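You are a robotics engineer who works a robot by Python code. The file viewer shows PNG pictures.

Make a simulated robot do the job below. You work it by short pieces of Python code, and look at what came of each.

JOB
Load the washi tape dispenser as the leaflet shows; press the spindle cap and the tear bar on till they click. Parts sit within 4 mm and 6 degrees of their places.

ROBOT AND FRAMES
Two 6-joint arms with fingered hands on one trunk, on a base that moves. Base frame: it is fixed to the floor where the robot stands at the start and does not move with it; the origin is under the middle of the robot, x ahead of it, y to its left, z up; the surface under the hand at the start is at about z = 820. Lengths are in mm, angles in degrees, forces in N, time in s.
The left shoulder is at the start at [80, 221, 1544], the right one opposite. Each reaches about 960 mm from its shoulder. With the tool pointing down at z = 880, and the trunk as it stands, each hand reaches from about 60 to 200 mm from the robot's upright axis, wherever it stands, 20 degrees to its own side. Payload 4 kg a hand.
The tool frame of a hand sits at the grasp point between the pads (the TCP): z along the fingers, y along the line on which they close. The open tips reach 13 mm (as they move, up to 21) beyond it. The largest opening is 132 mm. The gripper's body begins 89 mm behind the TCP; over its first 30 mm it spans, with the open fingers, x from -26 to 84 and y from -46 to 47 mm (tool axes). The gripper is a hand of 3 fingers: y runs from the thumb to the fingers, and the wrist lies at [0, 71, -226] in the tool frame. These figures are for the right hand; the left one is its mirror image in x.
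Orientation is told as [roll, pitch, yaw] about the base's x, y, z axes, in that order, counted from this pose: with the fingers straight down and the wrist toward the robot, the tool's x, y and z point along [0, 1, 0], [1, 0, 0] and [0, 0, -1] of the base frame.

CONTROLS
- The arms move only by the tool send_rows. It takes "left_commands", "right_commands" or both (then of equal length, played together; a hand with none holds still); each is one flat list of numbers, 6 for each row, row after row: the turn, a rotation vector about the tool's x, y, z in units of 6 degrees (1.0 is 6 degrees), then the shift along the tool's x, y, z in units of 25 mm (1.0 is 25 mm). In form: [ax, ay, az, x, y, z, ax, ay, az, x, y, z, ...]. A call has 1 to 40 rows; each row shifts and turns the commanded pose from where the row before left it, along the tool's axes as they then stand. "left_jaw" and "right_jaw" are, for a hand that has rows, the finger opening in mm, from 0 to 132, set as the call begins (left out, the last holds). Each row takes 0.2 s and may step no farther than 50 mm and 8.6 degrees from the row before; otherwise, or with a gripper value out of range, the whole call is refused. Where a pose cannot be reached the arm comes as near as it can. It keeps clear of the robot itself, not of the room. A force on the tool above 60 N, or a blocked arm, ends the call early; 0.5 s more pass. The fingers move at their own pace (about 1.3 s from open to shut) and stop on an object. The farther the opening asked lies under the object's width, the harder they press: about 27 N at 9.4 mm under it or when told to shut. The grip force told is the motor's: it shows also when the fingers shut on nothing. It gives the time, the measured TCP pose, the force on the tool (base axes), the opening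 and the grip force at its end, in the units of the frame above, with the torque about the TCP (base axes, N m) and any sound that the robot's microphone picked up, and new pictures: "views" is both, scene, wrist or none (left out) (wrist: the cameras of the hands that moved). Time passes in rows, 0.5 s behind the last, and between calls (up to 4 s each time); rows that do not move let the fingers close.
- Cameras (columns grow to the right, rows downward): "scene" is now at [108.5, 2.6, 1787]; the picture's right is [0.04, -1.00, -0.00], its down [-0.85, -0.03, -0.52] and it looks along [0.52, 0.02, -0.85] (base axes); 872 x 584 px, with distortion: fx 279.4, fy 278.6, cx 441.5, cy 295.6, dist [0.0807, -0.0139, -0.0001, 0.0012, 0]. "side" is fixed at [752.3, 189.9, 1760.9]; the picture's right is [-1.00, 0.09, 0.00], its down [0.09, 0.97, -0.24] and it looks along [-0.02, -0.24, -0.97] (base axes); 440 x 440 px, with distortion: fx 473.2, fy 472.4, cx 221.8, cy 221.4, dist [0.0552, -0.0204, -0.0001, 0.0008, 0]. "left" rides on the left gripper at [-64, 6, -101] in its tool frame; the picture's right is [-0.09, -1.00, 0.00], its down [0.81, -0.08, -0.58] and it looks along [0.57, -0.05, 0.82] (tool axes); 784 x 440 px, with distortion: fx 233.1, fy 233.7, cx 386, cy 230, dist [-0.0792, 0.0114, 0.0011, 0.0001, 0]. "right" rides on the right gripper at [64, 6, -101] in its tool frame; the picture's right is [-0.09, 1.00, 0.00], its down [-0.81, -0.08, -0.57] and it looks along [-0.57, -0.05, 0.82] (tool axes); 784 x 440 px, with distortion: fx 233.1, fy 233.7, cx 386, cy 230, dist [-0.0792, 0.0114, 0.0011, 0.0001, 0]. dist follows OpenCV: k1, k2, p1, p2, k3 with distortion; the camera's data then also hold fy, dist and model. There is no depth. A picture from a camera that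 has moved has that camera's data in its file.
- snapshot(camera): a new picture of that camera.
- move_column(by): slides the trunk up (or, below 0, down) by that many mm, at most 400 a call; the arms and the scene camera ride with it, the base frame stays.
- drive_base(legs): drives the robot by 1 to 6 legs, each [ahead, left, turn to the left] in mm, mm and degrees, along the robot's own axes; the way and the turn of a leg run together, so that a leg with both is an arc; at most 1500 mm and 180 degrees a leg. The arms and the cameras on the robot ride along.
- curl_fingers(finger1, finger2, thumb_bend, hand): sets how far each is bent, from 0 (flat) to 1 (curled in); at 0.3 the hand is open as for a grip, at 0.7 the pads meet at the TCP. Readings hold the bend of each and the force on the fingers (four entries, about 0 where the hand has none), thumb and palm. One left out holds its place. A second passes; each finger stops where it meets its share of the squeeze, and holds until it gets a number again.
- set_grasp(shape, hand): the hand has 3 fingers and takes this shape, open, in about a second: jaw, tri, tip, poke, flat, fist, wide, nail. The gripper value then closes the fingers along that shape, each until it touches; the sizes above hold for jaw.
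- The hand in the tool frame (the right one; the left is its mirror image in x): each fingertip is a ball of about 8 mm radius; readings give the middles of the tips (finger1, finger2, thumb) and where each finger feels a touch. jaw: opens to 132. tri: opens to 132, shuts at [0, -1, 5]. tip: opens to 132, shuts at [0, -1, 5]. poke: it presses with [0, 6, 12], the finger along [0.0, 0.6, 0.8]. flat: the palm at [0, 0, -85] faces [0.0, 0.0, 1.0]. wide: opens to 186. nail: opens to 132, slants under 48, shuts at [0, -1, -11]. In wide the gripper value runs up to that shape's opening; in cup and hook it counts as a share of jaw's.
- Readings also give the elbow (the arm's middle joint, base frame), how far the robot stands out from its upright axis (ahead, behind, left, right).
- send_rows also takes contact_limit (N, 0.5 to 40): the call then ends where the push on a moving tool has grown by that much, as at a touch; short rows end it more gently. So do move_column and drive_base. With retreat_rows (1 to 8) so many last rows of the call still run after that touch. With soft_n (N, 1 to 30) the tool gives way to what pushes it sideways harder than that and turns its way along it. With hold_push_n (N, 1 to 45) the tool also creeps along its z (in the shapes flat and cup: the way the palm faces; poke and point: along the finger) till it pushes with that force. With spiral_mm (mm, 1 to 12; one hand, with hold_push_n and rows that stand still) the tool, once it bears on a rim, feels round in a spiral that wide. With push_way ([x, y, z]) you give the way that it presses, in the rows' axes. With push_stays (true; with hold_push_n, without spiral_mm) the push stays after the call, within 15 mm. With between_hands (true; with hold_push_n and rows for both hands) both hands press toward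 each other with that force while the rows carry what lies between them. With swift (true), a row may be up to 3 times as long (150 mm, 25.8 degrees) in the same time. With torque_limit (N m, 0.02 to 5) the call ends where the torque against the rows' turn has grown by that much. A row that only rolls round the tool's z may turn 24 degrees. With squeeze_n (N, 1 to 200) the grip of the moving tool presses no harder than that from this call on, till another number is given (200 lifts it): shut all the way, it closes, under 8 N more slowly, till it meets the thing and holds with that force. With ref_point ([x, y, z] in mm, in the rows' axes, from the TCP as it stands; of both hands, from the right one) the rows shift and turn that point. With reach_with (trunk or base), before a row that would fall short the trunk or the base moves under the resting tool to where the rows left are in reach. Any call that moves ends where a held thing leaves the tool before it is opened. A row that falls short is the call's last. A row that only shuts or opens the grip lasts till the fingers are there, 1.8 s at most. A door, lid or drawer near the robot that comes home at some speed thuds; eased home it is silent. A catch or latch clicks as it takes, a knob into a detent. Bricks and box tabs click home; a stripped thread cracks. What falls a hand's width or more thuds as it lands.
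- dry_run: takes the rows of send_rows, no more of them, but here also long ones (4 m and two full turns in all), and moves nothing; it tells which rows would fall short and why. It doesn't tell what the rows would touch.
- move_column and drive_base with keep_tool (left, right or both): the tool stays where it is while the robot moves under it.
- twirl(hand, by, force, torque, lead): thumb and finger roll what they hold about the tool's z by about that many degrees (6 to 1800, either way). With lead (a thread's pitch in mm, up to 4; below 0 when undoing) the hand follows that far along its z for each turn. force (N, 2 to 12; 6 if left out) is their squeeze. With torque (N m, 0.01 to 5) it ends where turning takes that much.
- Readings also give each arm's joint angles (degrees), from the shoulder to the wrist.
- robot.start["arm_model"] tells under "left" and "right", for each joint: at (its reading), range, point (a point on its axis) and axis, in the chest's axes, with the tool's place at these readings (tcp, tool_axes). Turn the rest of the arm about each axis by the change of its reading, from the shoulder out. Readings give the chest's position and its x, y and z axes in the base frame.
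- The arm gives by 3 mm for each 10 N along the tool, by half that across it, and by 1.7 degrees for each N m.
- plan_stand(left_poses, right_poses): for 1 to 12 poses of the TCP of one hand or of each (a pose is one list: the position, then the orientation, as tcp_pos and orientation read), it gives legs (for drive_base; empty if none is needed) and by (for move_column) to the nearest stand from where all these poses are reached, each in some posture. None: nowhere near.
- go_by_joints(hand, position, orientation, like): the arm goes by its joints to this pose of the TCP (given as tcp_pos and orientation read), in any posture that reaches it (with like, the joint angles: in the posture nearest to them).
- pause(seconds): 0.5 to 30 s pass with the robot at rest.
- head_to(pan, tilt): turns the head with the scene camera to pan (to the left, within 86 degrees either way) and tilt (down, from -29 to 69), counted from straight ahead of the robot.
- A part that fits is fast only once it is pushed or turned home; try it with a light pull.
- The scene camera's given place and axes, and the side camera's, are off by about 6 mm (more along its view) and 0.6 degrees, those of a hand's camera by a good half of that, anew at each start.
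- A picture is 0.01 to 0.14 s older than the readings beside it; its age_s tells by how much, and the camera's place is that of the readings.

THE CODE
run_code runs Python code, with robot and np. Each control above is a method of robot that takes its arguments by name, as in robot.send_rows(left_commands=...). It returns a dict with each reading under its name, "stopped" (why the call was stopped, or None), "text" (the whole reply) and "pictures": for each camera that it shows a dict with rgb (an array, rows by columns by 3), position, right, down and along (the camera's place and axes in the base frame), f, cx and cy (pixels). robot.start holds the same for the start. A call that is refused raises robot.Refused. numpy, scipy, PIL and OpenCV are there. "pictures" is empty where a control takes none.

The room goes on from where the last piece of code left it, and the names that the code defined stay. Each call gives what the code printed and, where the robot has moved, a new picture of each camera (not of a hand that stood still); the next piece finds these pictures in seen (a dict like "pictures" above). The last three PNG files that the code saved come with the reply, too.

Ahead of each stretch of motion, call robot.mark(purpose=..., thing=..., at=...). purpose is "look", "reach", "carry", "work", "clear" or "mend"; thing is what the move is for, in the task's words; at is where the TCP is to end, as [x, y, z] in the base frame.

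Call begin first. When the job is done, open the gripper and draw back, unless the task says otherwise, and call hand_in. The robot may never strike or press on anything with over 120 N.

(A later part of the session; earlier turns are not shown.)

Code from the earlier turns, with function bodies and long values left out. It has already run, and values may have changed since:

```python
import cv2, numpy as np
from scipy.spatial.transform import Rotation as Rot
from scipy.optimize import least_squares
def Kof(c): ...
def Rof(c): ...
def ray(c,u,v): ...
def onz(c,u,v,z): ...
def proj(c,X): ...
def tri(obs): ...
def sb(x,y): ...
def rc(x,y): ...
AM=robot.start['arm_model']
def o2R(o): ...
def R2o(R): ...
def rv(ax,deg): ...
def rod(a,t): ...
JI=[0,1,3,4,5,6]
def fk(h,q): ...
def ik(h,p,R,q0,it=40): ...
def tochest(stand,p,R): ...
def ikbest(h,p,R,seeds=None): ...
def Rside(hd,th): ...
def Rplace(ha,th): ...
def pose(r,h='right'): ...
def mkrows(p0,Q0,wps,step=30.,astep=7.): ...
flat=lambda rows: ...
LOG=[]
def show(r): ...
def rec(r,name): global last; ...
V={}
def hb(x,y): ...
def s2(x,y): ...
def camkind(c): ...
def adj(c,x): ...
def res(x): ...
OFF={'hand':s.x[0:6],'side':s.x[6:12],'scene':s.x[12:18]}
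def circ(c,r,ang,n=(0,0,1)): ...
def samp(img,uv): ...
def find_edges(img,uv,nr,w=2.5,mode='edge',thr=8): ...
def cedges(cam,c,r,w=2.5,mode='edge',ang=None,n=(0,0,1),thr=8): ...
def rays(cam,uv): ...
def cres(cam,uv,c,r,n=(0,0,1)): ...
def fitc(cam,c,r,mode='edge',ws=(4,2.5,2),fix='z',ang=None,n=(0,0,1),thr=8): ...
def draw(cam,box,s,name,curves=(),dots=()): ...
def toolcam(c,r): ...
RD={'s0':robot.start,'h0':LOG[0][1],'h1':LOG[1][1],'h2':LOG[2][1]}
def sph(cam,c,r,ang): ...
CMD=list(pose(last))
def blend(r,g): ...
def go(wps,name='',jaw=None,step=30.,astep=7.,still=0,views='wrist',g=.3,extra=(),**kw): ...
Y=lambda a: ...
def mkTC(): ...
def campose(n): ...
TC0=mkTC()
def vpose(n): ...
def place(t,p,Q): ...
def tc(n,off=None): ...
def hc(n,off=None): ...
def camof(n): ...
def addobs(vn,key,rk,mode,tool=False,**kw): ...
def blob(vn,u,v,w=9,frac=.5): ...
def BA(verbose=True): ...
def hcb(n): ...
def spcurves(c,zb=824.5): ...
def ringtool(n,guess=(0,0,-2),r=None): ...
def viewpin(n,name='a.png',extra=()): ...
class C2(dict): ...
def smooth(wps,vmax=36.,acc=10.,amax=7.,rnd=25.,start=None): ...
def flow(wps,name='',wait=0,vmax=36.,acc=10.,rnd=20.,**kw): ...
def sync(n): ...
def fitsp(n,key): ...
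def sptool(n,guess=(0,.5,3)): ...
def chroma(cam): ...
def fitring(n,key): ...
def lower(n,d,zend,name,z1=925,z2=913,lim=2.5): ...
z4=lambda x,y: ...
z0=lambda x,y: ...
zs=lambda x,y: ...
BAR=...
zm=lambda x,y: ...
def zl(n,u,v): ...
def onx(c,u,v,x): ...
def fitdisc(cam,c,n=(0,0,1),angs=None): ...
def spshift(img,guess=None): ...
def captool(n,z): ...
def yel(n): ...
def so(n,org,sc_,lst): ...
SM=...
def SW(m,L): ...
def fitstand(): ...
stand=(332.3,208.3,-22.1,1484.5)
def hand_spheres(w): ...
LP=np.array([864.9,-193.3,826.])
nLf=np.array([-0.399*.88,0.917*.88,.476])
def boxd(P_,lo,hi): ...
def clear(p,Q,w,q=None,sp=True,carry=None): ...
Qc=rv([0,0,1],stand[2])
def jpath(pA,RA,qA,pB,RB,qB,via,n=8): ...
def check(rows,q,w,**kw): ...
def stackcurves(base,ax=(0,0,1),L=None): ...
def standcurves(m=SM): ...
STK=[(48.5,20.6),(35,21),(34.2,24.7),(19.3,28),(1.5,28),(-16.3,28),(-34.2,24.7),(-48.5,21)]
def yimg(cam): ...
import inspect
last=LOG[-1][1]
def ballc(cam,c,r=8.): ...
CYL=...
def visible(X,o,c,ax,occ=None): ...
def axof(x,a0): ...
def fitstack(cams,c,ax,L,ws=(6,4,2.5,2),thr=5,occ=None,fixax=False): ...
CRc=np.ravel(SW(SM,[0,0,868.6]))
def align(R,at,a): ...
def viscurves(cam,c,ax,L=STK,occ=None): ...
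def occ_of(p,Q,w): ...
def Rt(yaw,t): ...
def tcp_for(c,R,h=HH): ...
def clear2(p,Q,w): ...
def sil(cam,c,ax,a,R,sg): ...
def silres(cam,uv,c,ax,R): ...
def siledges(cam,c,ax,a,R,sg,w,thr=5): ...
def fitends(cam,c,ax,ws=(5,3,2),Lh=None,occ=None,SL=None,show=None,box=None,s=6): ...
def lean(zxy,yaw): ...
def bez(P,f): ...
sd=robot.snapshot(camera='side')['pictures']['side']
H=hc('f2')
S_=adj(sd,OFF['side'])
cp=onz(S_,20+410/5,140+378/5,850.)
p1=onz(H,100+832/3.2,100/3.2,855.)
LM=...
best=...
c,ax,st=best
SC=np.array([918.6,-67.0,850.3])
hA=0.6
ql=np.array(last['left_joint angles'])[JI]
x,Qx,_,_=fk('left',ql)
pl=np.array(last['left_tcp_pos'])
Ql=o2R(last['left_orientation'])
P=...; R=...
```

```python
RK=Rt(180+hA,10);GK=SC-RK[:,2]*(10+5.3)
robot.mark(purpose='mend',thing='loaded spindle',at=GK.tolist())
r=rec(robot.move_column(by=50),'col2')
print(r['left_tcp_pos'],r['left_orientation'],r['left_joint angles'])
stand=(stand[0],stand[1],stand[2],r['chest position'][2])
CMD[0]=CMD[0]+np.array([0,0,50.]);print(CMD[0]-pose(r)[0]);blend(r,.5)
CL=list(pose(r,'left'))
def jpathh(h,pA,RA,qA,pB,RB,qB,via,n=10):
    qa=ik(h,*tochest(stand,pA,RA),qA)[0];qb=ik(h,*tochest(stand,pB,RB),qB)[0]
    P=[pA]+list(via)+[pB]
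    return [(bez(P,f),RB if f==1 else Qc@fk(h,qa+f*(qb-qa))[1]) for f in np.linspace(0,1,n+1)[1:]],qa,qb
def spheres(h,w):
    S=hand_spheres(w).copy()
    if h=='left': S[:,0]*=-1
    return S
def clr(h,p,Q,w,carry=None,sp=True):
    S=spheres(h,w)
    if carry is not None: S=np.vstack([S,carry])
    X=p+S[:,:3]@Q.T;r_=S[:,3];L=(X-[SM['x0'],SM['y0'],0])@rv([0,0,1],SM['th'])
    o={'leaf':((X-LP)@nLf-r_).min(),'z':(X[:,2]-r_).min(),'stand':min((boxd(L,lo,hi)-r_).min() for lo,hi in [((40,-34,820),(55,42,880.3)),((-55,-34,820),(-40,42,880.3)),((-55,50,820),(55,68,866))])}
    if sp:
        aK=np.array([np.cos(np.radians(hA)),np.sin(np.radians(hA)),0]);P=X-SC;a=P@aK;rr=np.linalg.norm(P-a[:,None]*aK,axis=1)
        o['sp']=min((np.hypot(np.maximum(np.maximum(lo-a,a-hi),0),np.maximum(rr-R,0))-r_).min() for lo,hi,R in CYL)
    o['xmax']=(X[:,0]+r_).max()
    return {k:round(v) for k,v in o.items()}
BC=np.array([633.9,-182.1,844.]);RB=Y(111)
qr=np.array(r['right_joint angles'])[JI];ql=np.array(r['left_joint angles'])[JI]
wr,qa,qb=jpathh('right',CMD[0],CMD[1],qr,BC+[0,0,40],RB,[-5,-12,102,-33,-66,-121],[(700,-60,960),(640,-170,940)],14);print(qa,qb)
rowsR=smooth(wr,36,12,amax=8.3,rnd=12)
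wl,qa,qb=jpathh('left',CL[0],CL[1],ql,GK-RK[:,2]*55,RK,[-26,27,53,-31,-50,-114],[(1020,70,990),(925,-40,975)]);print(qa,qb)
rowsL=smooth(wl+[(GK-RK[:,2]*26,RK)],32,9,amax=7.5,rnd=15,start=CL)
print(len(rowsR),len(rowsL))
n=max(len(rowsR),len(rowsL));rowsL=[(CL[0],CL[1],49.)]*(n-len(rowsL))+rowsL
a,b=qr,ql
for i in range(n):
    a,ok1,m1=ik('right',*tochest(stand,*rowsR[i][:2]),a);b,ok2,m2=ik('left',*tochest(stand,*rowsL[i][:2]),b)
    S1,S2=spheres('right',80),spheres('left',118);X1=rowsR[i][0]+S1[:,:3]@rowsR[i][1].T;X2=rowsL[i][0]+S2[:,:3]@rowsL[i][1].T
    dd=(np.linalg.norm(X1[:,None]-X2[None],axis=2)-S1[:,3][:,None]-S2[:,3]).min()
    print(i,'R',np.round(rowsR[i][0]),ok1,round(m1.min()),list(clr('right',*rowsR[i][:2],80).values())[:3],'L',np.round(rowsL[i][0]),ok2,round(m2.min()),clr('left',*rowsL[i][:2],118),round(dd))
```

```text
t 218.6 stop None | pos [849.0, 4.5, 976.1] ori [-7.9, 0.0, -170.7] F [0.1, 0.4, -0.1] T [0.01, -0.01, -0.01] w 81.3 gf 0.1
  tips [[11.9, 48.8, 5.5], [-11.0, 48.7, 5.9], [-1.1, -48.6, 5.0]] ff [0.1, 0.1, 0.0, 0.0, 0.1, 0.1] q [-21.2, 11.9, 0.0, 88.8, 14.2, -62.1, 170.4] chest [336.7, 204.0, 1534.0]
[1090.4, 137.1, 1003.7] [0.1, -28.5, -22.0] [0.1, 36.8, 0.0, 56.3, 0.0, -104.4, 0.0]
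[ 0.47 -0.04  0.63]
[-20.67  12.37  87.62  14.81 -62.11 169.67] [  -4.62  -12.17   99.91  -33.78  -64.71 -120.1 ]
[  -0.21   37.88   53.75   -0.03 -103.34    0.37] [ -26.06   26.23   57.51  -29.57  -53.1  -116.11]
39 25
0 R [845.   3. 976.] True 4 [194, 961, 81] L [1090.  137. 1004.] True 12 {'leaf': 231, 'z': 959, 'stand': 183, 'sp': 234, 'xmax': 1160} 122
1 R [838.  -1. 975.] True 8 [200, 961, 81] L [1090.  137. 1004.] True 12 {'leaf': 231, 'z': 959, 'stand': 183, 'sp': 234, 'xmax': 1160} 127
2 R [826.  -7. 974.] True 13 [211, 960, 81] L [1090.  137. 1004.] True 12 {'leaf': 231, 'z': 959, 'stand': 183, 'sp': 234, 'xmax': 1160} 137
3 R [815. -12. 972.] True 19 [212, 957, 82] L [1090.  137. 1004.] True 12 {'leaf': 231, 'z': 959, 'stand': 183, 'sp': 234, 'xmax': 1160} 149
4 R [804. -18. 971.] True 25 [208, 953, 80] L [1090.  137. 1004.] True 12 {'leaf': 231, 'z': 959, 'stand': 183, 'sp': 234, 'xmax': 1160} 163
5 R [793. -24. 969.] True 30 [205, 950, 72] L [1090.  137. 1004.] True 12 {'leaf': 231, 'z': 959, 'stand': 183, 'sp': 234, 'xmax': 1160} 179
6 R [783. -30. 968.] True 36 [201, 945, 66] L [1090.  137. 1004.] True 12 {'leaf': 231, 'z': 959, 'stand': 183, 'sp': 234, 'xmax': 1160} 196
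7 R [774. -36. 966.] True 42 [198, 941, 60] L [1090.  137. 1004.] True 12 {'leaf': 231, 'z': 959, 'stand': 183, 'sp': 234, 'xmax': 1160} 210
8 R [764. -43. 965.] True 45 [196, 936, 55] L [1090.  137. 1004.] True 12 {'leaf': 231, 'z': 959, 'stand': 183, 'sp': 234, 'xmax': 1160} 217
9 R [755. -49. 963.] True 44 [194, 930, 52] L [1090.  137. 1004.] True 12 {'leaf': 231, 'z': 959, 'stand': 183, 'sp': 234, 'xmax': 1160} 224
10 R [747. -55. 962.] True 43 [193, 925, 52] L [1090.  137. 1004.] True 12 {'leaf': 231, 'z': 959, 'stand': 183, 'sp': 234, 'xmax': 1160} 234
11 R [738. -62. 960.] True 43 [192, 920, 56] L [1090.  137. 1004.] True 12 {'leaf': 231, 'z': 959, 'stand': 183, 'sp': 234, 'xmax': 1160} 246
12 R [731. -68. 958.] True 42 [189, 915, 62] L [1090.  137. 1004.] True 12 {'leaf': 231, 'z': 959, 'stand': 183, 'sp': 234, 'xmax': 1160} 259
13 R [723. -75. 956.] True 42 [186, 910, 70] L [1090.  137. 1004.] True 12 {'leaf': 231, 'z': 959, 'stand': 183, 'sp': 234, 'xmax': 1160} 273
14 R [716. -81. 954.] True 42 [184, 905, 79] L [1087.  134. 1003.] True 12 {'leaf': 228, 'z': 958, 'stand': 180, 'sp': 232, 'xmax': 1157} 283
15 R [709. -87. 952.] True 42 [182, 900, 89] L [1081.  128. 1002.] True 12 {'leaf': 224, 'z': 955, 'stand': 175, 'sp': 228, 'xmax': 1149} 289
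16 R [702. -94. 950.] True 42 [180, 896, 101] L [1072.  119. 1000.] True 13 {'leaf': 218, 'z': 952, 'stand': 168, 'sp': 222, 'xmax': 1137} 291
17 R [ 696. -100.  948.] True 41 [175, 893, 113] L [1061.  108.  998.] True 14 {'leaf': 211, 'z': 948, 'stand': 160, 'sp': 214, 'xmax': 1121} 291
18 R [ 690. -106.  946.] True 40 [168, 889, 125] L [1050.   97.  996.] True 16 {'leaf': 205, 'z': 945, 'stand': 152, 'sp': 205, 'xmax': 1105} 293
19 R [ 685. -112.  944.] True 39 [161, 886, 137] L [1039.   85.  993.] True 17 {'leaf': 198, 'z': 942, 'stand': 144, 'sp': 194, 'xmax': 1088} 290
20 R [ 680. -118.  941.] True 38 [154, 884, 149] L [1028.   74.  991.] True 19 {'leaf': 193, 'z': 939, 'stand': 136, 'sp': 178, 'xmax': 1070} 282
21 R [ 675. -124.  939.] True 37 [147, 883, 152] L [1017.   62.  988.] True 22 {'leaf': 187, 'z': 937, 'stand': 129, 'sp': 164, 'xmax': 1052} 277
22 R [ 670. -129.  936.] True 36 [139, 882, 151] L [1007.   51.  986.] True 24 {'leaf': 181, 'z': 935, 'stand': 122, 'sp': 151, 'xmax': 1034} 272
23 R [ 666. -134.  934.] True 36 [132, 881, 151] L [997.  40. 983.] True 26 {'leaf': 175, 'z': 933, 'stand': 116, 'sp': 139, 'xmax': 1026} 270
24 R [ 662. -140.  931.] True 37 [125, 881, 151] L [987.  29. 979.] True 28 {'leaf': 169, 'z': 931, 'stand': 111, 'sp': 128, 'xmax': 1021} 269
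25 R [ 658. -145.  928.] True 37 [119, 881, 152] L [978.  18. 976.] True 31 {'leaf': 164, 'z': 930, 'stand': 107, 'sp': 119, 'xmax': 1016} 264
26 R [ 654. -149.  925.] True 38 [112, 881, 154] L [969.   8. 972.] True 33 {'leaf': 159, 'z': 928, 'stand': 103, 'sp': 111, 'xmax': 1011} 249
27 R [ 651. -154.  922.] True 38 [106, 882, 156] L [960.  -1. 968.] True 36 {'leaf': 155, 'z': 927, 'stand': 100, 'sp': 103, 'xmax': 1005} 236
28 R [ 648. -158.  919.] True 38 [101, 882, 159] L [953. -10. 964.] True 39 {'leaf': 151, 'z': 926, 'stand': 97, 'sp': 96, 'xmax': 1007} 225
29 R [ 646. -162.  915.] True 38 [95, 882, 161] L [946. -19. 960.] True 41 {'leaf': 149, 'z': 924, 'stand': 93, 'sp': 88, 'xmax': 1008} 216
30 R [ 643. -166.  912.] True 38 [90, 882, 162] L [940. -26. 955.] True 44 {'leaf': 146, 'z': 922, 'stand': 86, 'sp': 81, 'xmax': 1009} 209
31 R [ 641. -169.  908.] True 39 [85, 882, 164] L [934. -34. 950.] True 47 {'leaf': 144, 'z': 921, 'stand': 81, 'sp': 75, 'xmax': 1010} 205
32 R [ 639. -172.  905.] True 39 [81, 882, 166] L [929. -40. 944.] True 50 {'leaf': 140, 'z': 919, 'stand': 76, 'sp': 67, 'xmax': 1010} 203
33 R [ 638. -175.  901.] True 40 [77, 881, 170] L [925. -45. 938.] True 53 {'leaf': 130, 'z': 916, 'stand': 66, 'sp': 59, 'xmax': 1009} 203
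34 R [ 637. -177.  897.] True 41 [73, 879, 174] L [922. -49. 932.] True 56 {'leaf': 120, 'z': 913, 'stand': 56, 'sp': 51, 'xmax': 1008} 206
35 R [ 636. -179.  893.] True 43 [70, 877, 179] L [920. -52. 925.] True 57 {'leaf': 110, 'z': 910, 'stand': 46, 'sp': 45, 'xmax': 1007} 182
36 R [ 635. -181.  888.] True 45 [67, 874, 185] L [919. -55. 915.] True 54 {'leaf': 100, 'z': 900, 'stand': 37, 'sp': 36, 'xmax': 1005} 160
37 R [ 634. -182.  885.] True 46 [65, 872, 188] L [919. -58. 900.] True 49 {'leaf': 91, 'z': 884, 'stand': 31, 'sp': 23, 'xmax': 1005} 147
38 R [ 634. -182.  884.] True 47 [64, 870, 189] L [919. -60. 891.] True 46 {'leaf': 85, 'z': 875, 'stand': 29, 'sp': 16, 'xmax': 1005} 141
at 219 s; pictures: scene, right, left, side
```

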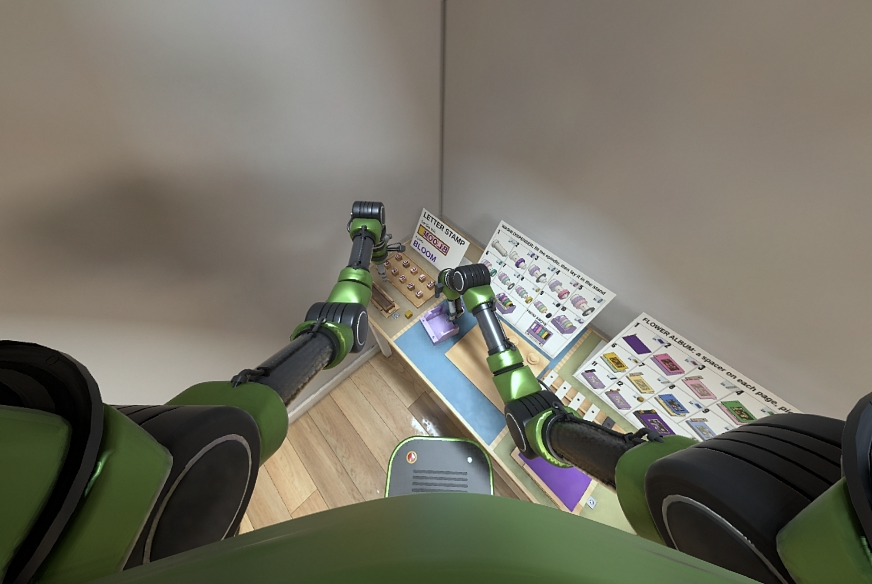

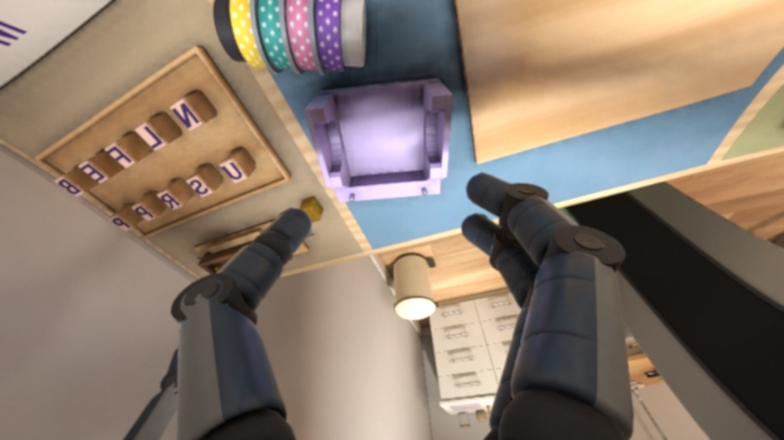

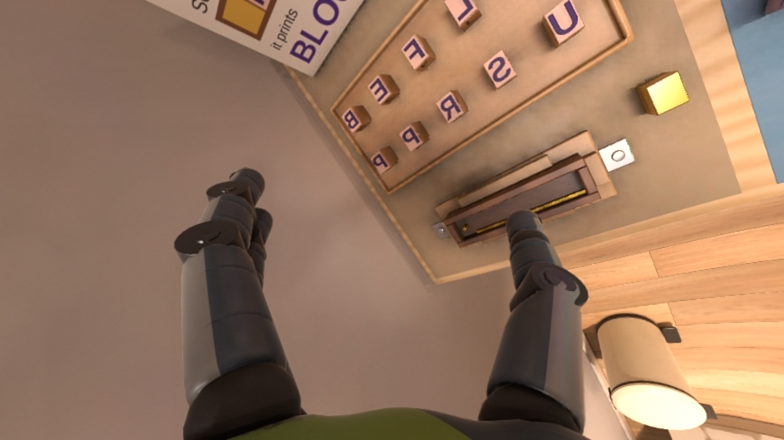

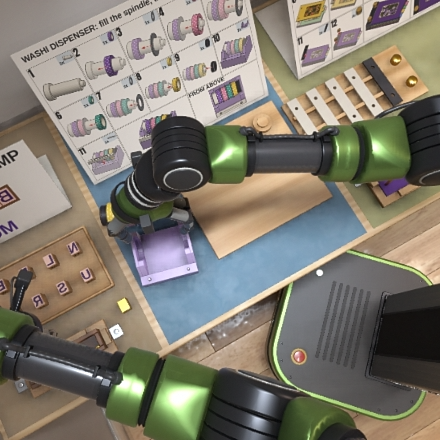

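```python
V['col2']=seen['right'];RD['col2']=last
VL={'col2':seen['left']};RL_={'col2':last}
def showL(r):
    print('t',r['time'],'stop',r['stopped'],'heard',r.get('heard'),'| L pos',r['left_tcp_pos'],'ori',r['left_orientation'],'F',r['left_force'],r.get('left_mean force'),'T',r['left_torque'],'w',r['left_width'],'gf',r['left_gripper_force'])
    print('  tips',r['left_fingertips'],'ff',r['left_finger forces'],'touch',r.get('left_touch'),'q',r['left_joint angles'],'chest',r['chest position'])
def go2(wl,name,wr=None,jl=None,jr=None,still=0,g=.3,views='wrist',**kw):
    global last
    rl=mkrows(CL[0],CL[1],wl,30.,8.5)+[np.zeros(6)]*still
    if jl is not None: kw['left_jaw']=jl
    if wr is not None:
        rr=mkrows(CMD[0],CMD[1],wr,30.,8.5);n=max(len(rr),len(rl));rr+=[np.zeros(6)]*(n-len(rr));rl+=[np.zeros(6)]*(n-len(rl))
        kw['right_commands']=flat(rr)
        if jr is not None: kw['right_jaw']=jr
    r=robot.send_rows(left_commands=flat(rl),views=views,**kw);last=r;LOG.append((name,r));showL(r)
    for C,W_,h in ((CL,wl,'left'),(CMD,wr,'right')):
        if W_ is None: continue
        for w_ in W_:
            C[0]=np.array(w_[0],float)
            if w_[1] is not None: C[1]=w_[1]
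        p,Q=pose(r,h);print('  err',h,p-C[0],np.degrees(Rot.from_matrix(Q@C[1].T).as_rotvec()))
        gg=1. if r['stopped'] else g
        C[0]=C[0]+gg*(p-C[0]);C[1]=C[1]@Rot.from_rotvec(gg*Rot.from_matrix(C[1].T@Q).as_rotvec()).as_matrix()
    if 'left' in r['pictures']: VL[name]=r['pictures']['left'];RL_[name]=r
    if 'right' in r['pictures']: V[name]=r['pictures']['right'];RD[name]=r
    return r
d_=robot.dry_run(left_commands=flat(mkrows(CL[0],CL[1],rowsL,30,8.5)),right_commands=flat(mkrows(CMD[0],CMD[1],rowsR,30,8.5)));print(d_['text'])
if 'fall short' not in d_['text']:
    robot.mark(purpose='mend',thing='loaded spindle',at=GK.tolist())
    r=go2(rowsL,'k3',wr=rowsR,jl=118,jr=34)
    print(r['right_tcp_pos'],r['right_orientation'],r['right_joint angles'])
    Hl=VL['k3'];aK=np.array([np.cos(np.radians(hA)),np.sin(np.radians(hA)),0])
    draw(Hl,(220,90,560,330),3.5,'a.png',[],viscurves(Hl,SC,aK,LM))
```

```text
every row is in reach
left fingertips at the last pose, as now bent (base frame): [[842.0, -50.0, 885.0], [843.0, -73.0, 889.0], [992.0, -60.0, 888.0]]
right fingertips at the last pose, as now bent (base frame): [[606.0, -141.0, 877.0], [628.0, -133.0, 876.0], [652.0, -227.0, 877.0]]
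t 227.4 stop None heard None | L pos [916.6, -60.4, 890.9] ori [10.1, 0.2, -179.3] F [0.0, -1.1, 0.0] None T [-0.01, -0.01, 0.02] w 119.0 gf 0.1
  tips [[-11.2, 66.6, 5.3], [12.0, 66.3, 5.1], [0.0, -68.2, 3.6]] ff [0.1, 0.0, 0.0, 0.0, 0.1, 0.0] touch None q [-26.5, 27.4, 0.0, 51.3, -32.2, -48.5, -112.1] chest [333.8, 202.1, 1534.4]
  err left [-1.92 -0.57 -0.07] [-0.1 -0.2  0.1]
  err right [ 0.5 -0.3 -1.6] [-0.15 -0.16 -0.2 ]
[634.4, -182.4, 882.4] [-0.1, 0.2, 110.8] [-5.4, -12.7, 0.0, 100.6, -34.4, -64.9, -118.9]
at 227 s; pictures: scene, right, left, side, a.png
```

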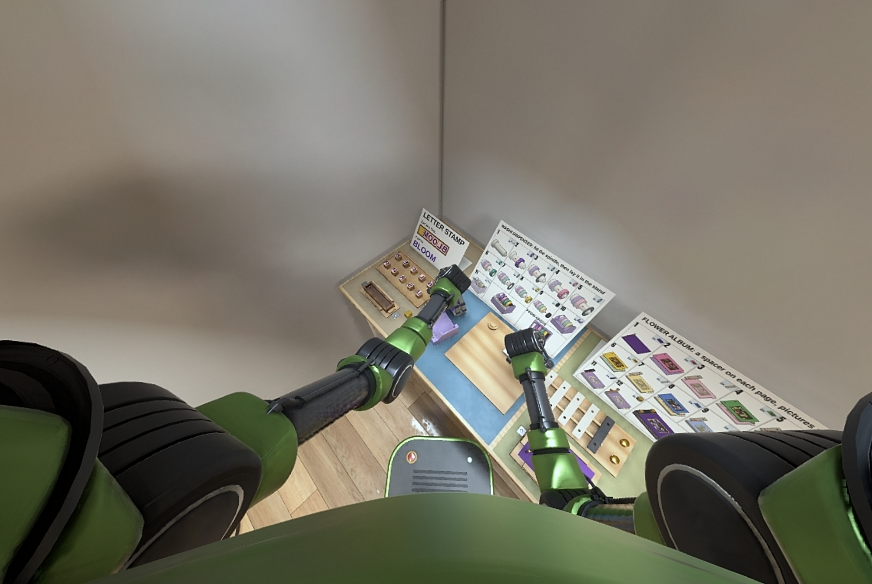

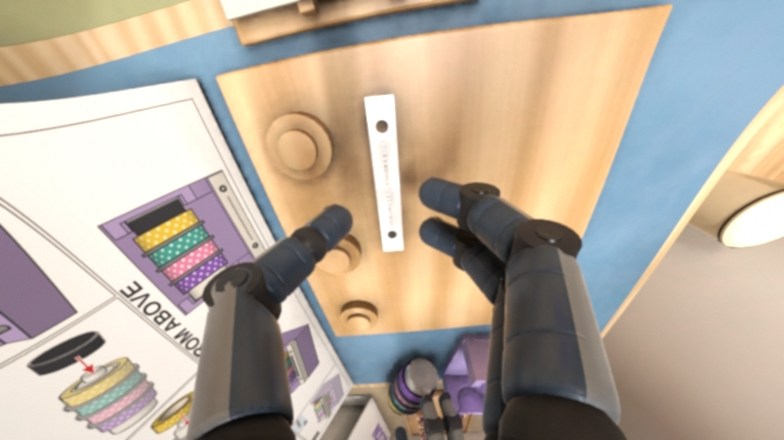

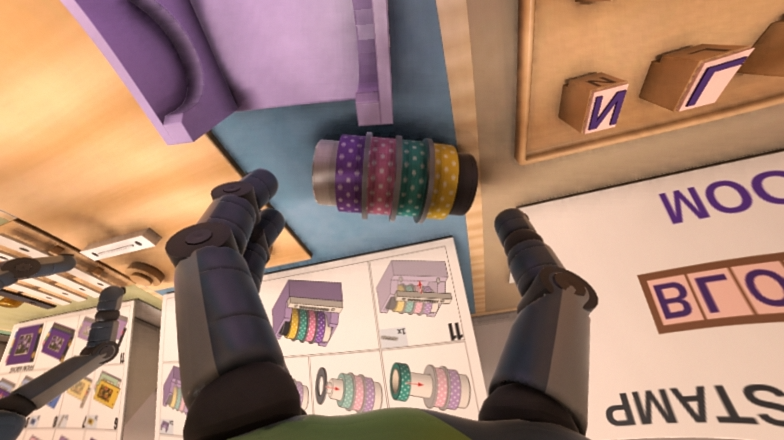

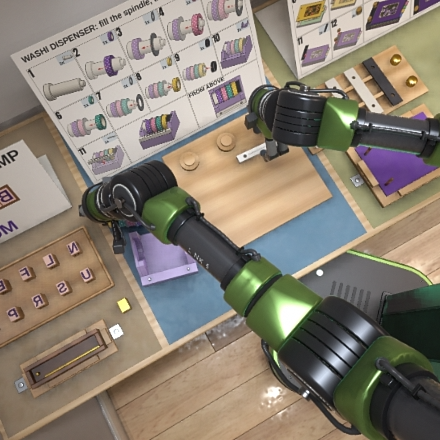

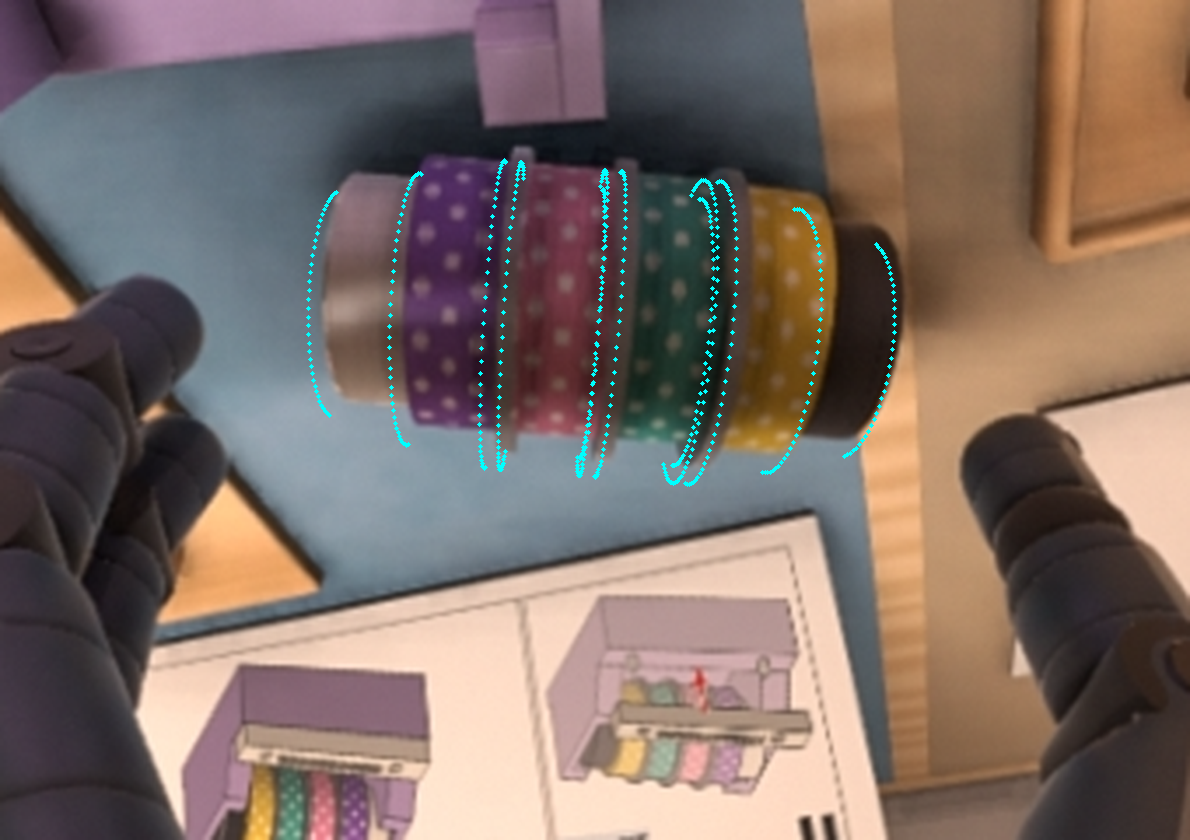

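```python
def mount(cam,r):
    p,Q=pose(r,'left');return Q.T@(np.array(cam['position'])-p),Rof(cam)@Q
ms=[mount(VL[n],RL_[n]) for n in VL]
if 'left' in robot.start['pictures']: ms.append(mount(robot.start['pictures']['left'],robot.start))
for m in ms: print(m[0],np.round(m[1],3).ravel())
TL0=dict(VL['k3']);TL0['position']=np.mean([m[0] for m in ms],0);TL0['right'],TL0['down'],TL0['along']=Rot.from_matrix([m[1] for m in ms]).mean().as_matrix()
OFF['left']=np.zeros(6)
def vposeL(n):
    t=TL0; Q1=Rof(VL[n]).T@Rof(t); p1=VL[n]['position']-Q1@t['position']; p2,Q2=pose(RL_[n],'left')
    return (p1+p2)/2, Q1@Rot.from_rotvec(.5*Rot.from_matrix(Q1.T@Q2).as_rotvec()).as_matrix()
def tcL(n,off=None):
    d=adj(TL0,OFF['left'] if off is None else off); d['rgb']=VL[n]['rgb']; return d
def hcL(n,off=None): return place(tcL(n,off),*vposeL(n))
p,Q=vposeL('k3');print(p,pose(RL_['k3'],'left')[0])
tipsL=[(-12,67.1,5.3),(12,67.1,5.3),(0,-67.9,4.2)]
draw(hcL('k3'),(40,0,600,300),2.4,'a.png',standcurves()+[ballc(hcL('k3'),p+Q@np.array(t)) for t in tipsL])
draw(hcL('k3'),(330,0,420,140),8,'b.png',standcurves())
draw(hc('k3'),(370,340,500,440),8,'c.png',stackcurves(SC,aK,STK))
```

```text
[ -64.82    6.6  -100.99] [-0.09 -1.   -0.    0.81 -0.07 -0.57  0.57 -0.05  0.82]
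[ -62.84    6.62 -101.62] [-0.09 -1.    0.    0.81 -0.08 -0.57  0.57 -0.05  0.82]
[ -64.58    5.05 -102.69] [-0.1  -0.99 -0.    0.81 -0.08 -0.58  0.57 -0.06  0.82]
[916.17 -61.   890.9 ] [916.6 -60.4 890.9]
at 227 s; pictures: a.png, b.png, c.png
```

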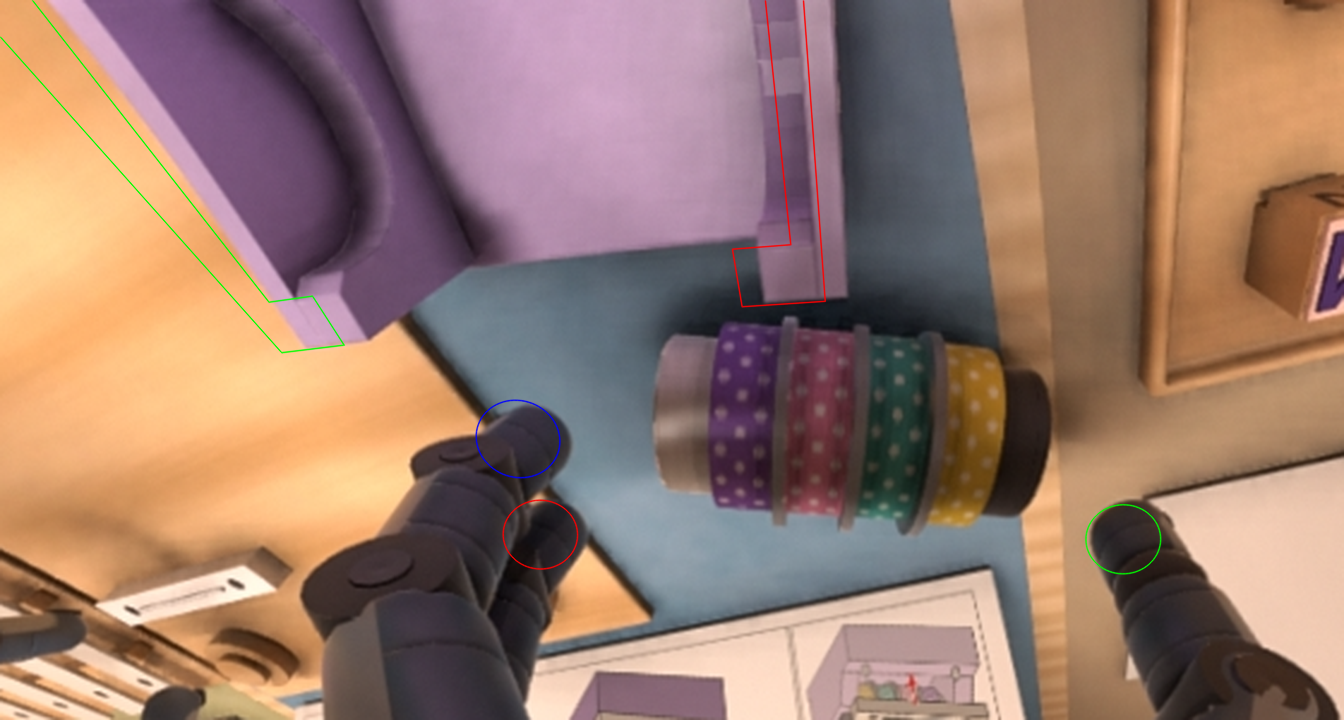

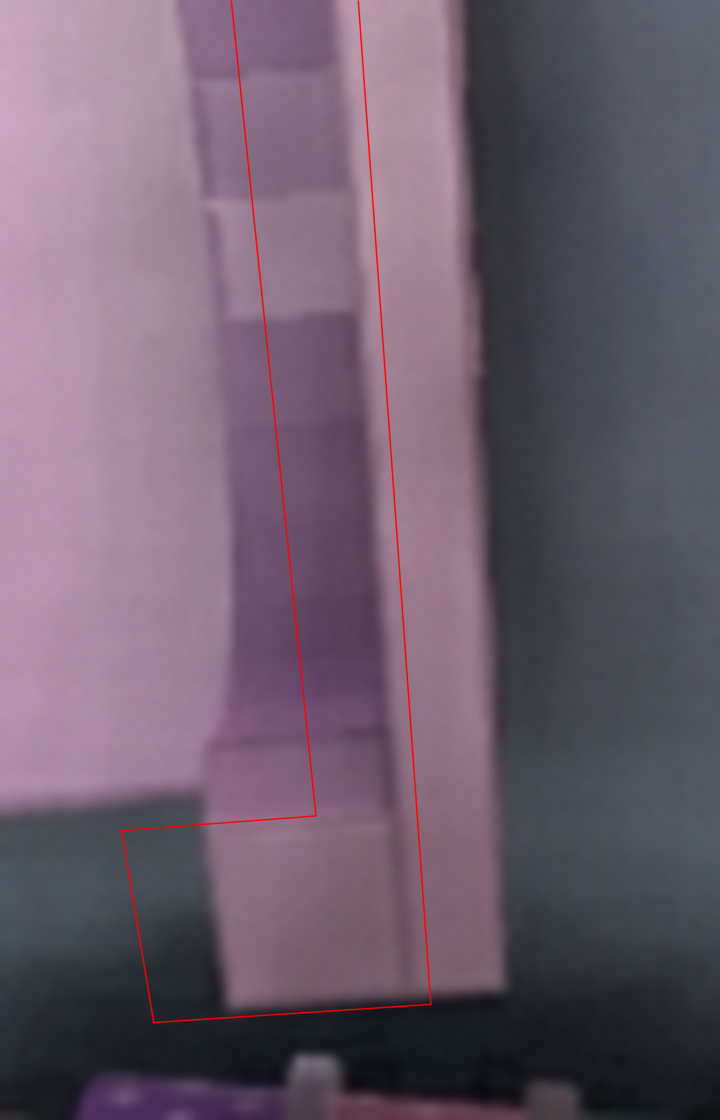

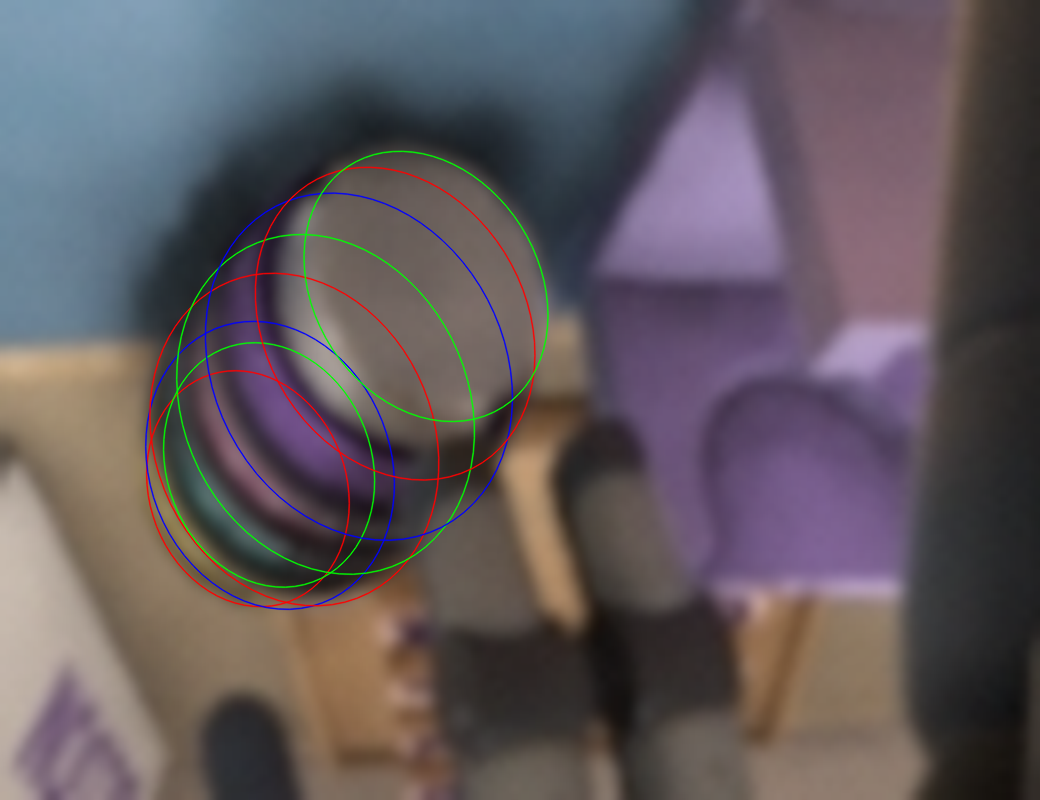

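```python
def balledges(cam,c,r,dirv,span=75,w=6):
    c=np.array(c,float);X=ballc(cam,c,r)[:-1];uv=proj(cam,X);u0=proj(cam,c[None])[0];nr=uv-u0;nr/=np.linalg.norm(nr,axis=1)[:,None]
    dv=proj(cam,(c+np.array(dirv,float))[None])[0]-u0;dv/=np.linalg.norm(dv)
    k=nr@dv>np.cos(np.radians(span));return find_edges(cam['rgb'],uv[k],nr[k],w,'edge',6)
def ballres(cam,uv,c,r):
    d=rays(cam,uv);e=np.array(c)-cam['position'];return (np.linalg.norm(np.cross(d,e),axis=1)-r)/np.linalg.norm(e)*cam['f']
def fitoff(T0,tips,rs,off0):
    off=np.array(off0,float)
    for w_ in (7,4,2.5):
        cam=adj(T0,off);E=[balledges(cam,t,r_,(0,-np.sign(t[1])*.45,1),70,w_) for t,r_ in zip(tips,rs)]
        s=least_squares(lambda x:np.concatenate([ballres(adj(T0,np.r_[x,off[3:]]),uv,t,r_) for uv,t,r_ in zip(E,tips,rs) if len(uv)]),off[:3],loss='cauchy',f_scale=.4);off[:3]=s.x
    return off,E,np.sqrt(np.median(s.fun**2))
T0=dict(TC0);T0['rgb']=V['k1']['rgb'];tipsR=[(12,67.1,5.3),(-12,67.1,5.3),(0,-67.9,4.2)]
oR,E,e=fitoff(T0,tipsR,(8,8,8.3),OFF['hand']);print('right',oR,e,[len(x) for x in E],'calibrated',OFF['hand'])
T0=dict(TL0);T0['rgb']=VL['k3']['rgb']
oL,E,e=fitoff(T0,tipsL,(8,8,8.3),np.zeros(6));print('left',oL,e,[len(x) for x in E])
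OFF['left']=oL.copy()
T=tcL('k3');draw(T,(220,140,560,270),4,'a.png',[ballc(T,t) for t in tipsL],E)
p,Q=vposeL('k3');print('expected',Q.T@(SC-p))
c,ax,L,st=fitends(T,Q.T@(SC-p)+[-1.5,-1.5,0],Q.T@aK,Lh=49.,ws=(6,4,2),show='b.png',box=(295,115,495,235));print(c,ax,st,'base',p+Q@c,Q@ax)
c2,ax2,E,st=fitstack([T],c,ax,LM,ws=(3,2,2));print(c2,ax2,st,p+Q@c2)
```

```text
right [ 0.16 -1.98  4.58  0.13 -0.12  0.04] 0.29992700416948126 [25, 27, 28] calibrated [-0.25 -1.12  2.96  0.13 -0.12  0.04]
left [-1.85 -0.03 -1.17  0.    0.    0.  ] 0.30686195645926695 [28, 24, 28]
expected [-1.17 -2.26 41.03]
[-4.8  -2.73 43.71] [-0.02 -1.   -0.03] (np.int64(59), 71, np.float64(0.23)) base [919.04 -63.89 847.03] [1.   0.04 0.03]
[-5.32 -2.72 41.8 ] [-0.01 -1.    0.02] (np.int64(198), 322, np.float64(0.29340704521273536)) [919.01 -63.04 848.82]
at 227 s; pictures: a.png, b.png
```

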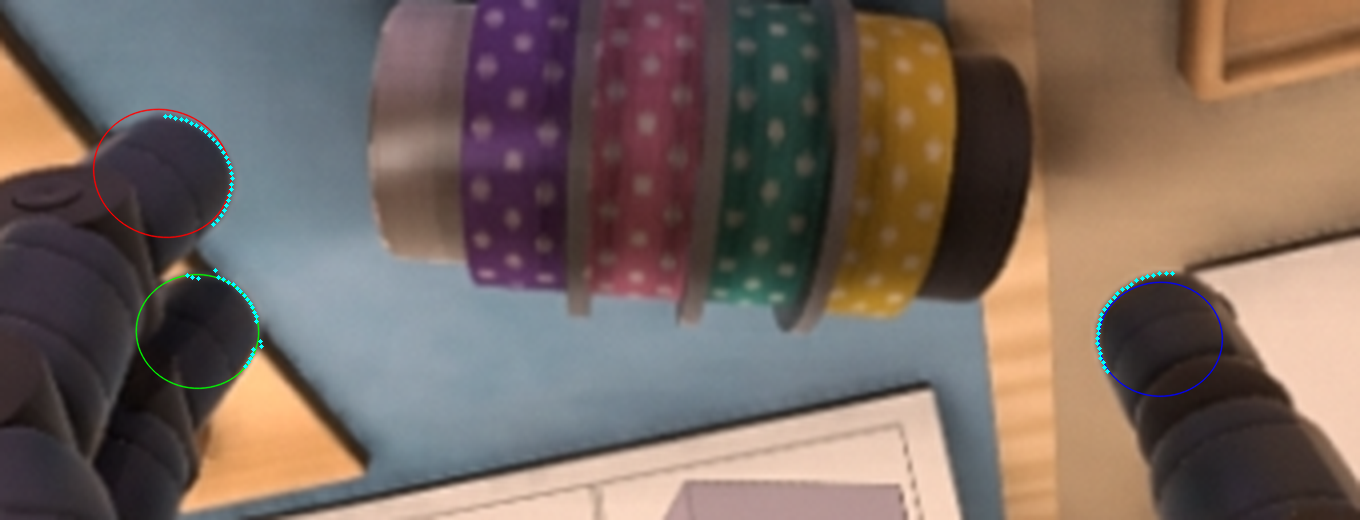

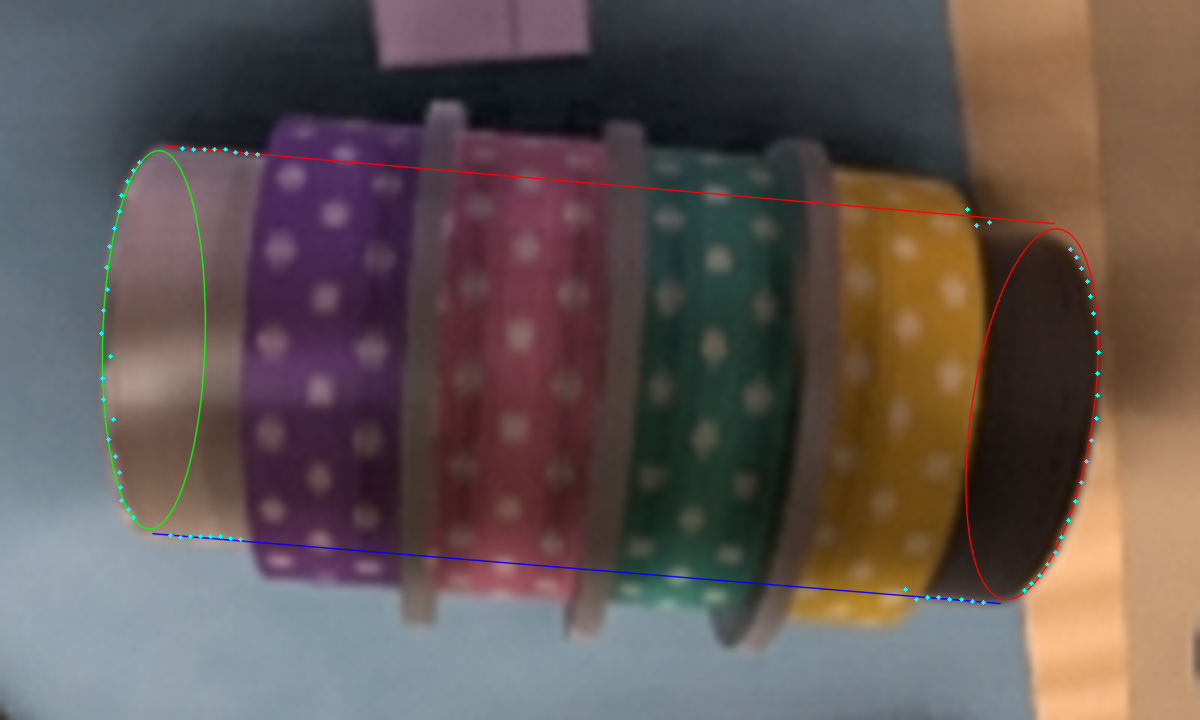

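```python
OFF['left']=np.array([-2.1,0.5,-2.2,0,0,0])
p,Q=vposeL('k3');ct=np.array([-4.0,-2.6,41.3]);SC=p+Q@ct;print(SC)
hA=1.0;RK=Rt(180+hA,10);GK=SC-RK@np.array([0,-0.6,15.0]);tgt=CL[0]+(GK-p)
robot.mark(purpose='mend',thing='loaded spindle',at=GK.tolist())
r=go2([(CL[0]+(tgt-CL[0])*f,RK) for f in (.4,.82,1)],'k4')
T=tcL('k4');c,ax,L,st=fitends(T,[-1,-1,15.5],[0,-1,0],Lh=49.,ws=(6,4,2),show='a.png',box=(240,135,540,285),s=4.4);print(c,ax,st)
c2,ax2,E,st=fitstack([T],c,ax,LM,ws=(3,2,2));print(c2,ax2,st)
```

```text
[918.91 -64.26 849.54]
t 228.4 stop None heard None | L pos [918.5, -59.7, 865.1] ori [10.0, 0.2, -178.9] F [0.9, -0.7, 1.0] None T [0.05, 0.0, 0.03] w 119.0 gf 0.0
  tips [[-11.2, 66.6, 5.3], [12.0, 66.3, 5.1], [0.0, -68.2, 3.6]] ff [0.1, 0.1, 0.0, 0.1, 0.0, 0.1] touch None q [-26.3, 30.4, 0.0, 41.7, -36.0, -43.3, -106.6] chest [333.8, 202.0, 1534.4]
  err left [-1.54  0.97  0.73] [ 0.  -0.2  0.1]
[ 0.01  0.15 17.3 ] [-0.   -1.   -0.01] (np.int64(54), 68, np.float64(0.29))
[-0.89 -0.08 16.02] [ 0.   -1.    0.01] (np.int64(170), 297, np.float64(0.2956778353902862))
at 228 s; pictures: scene, left, side, a.png
```

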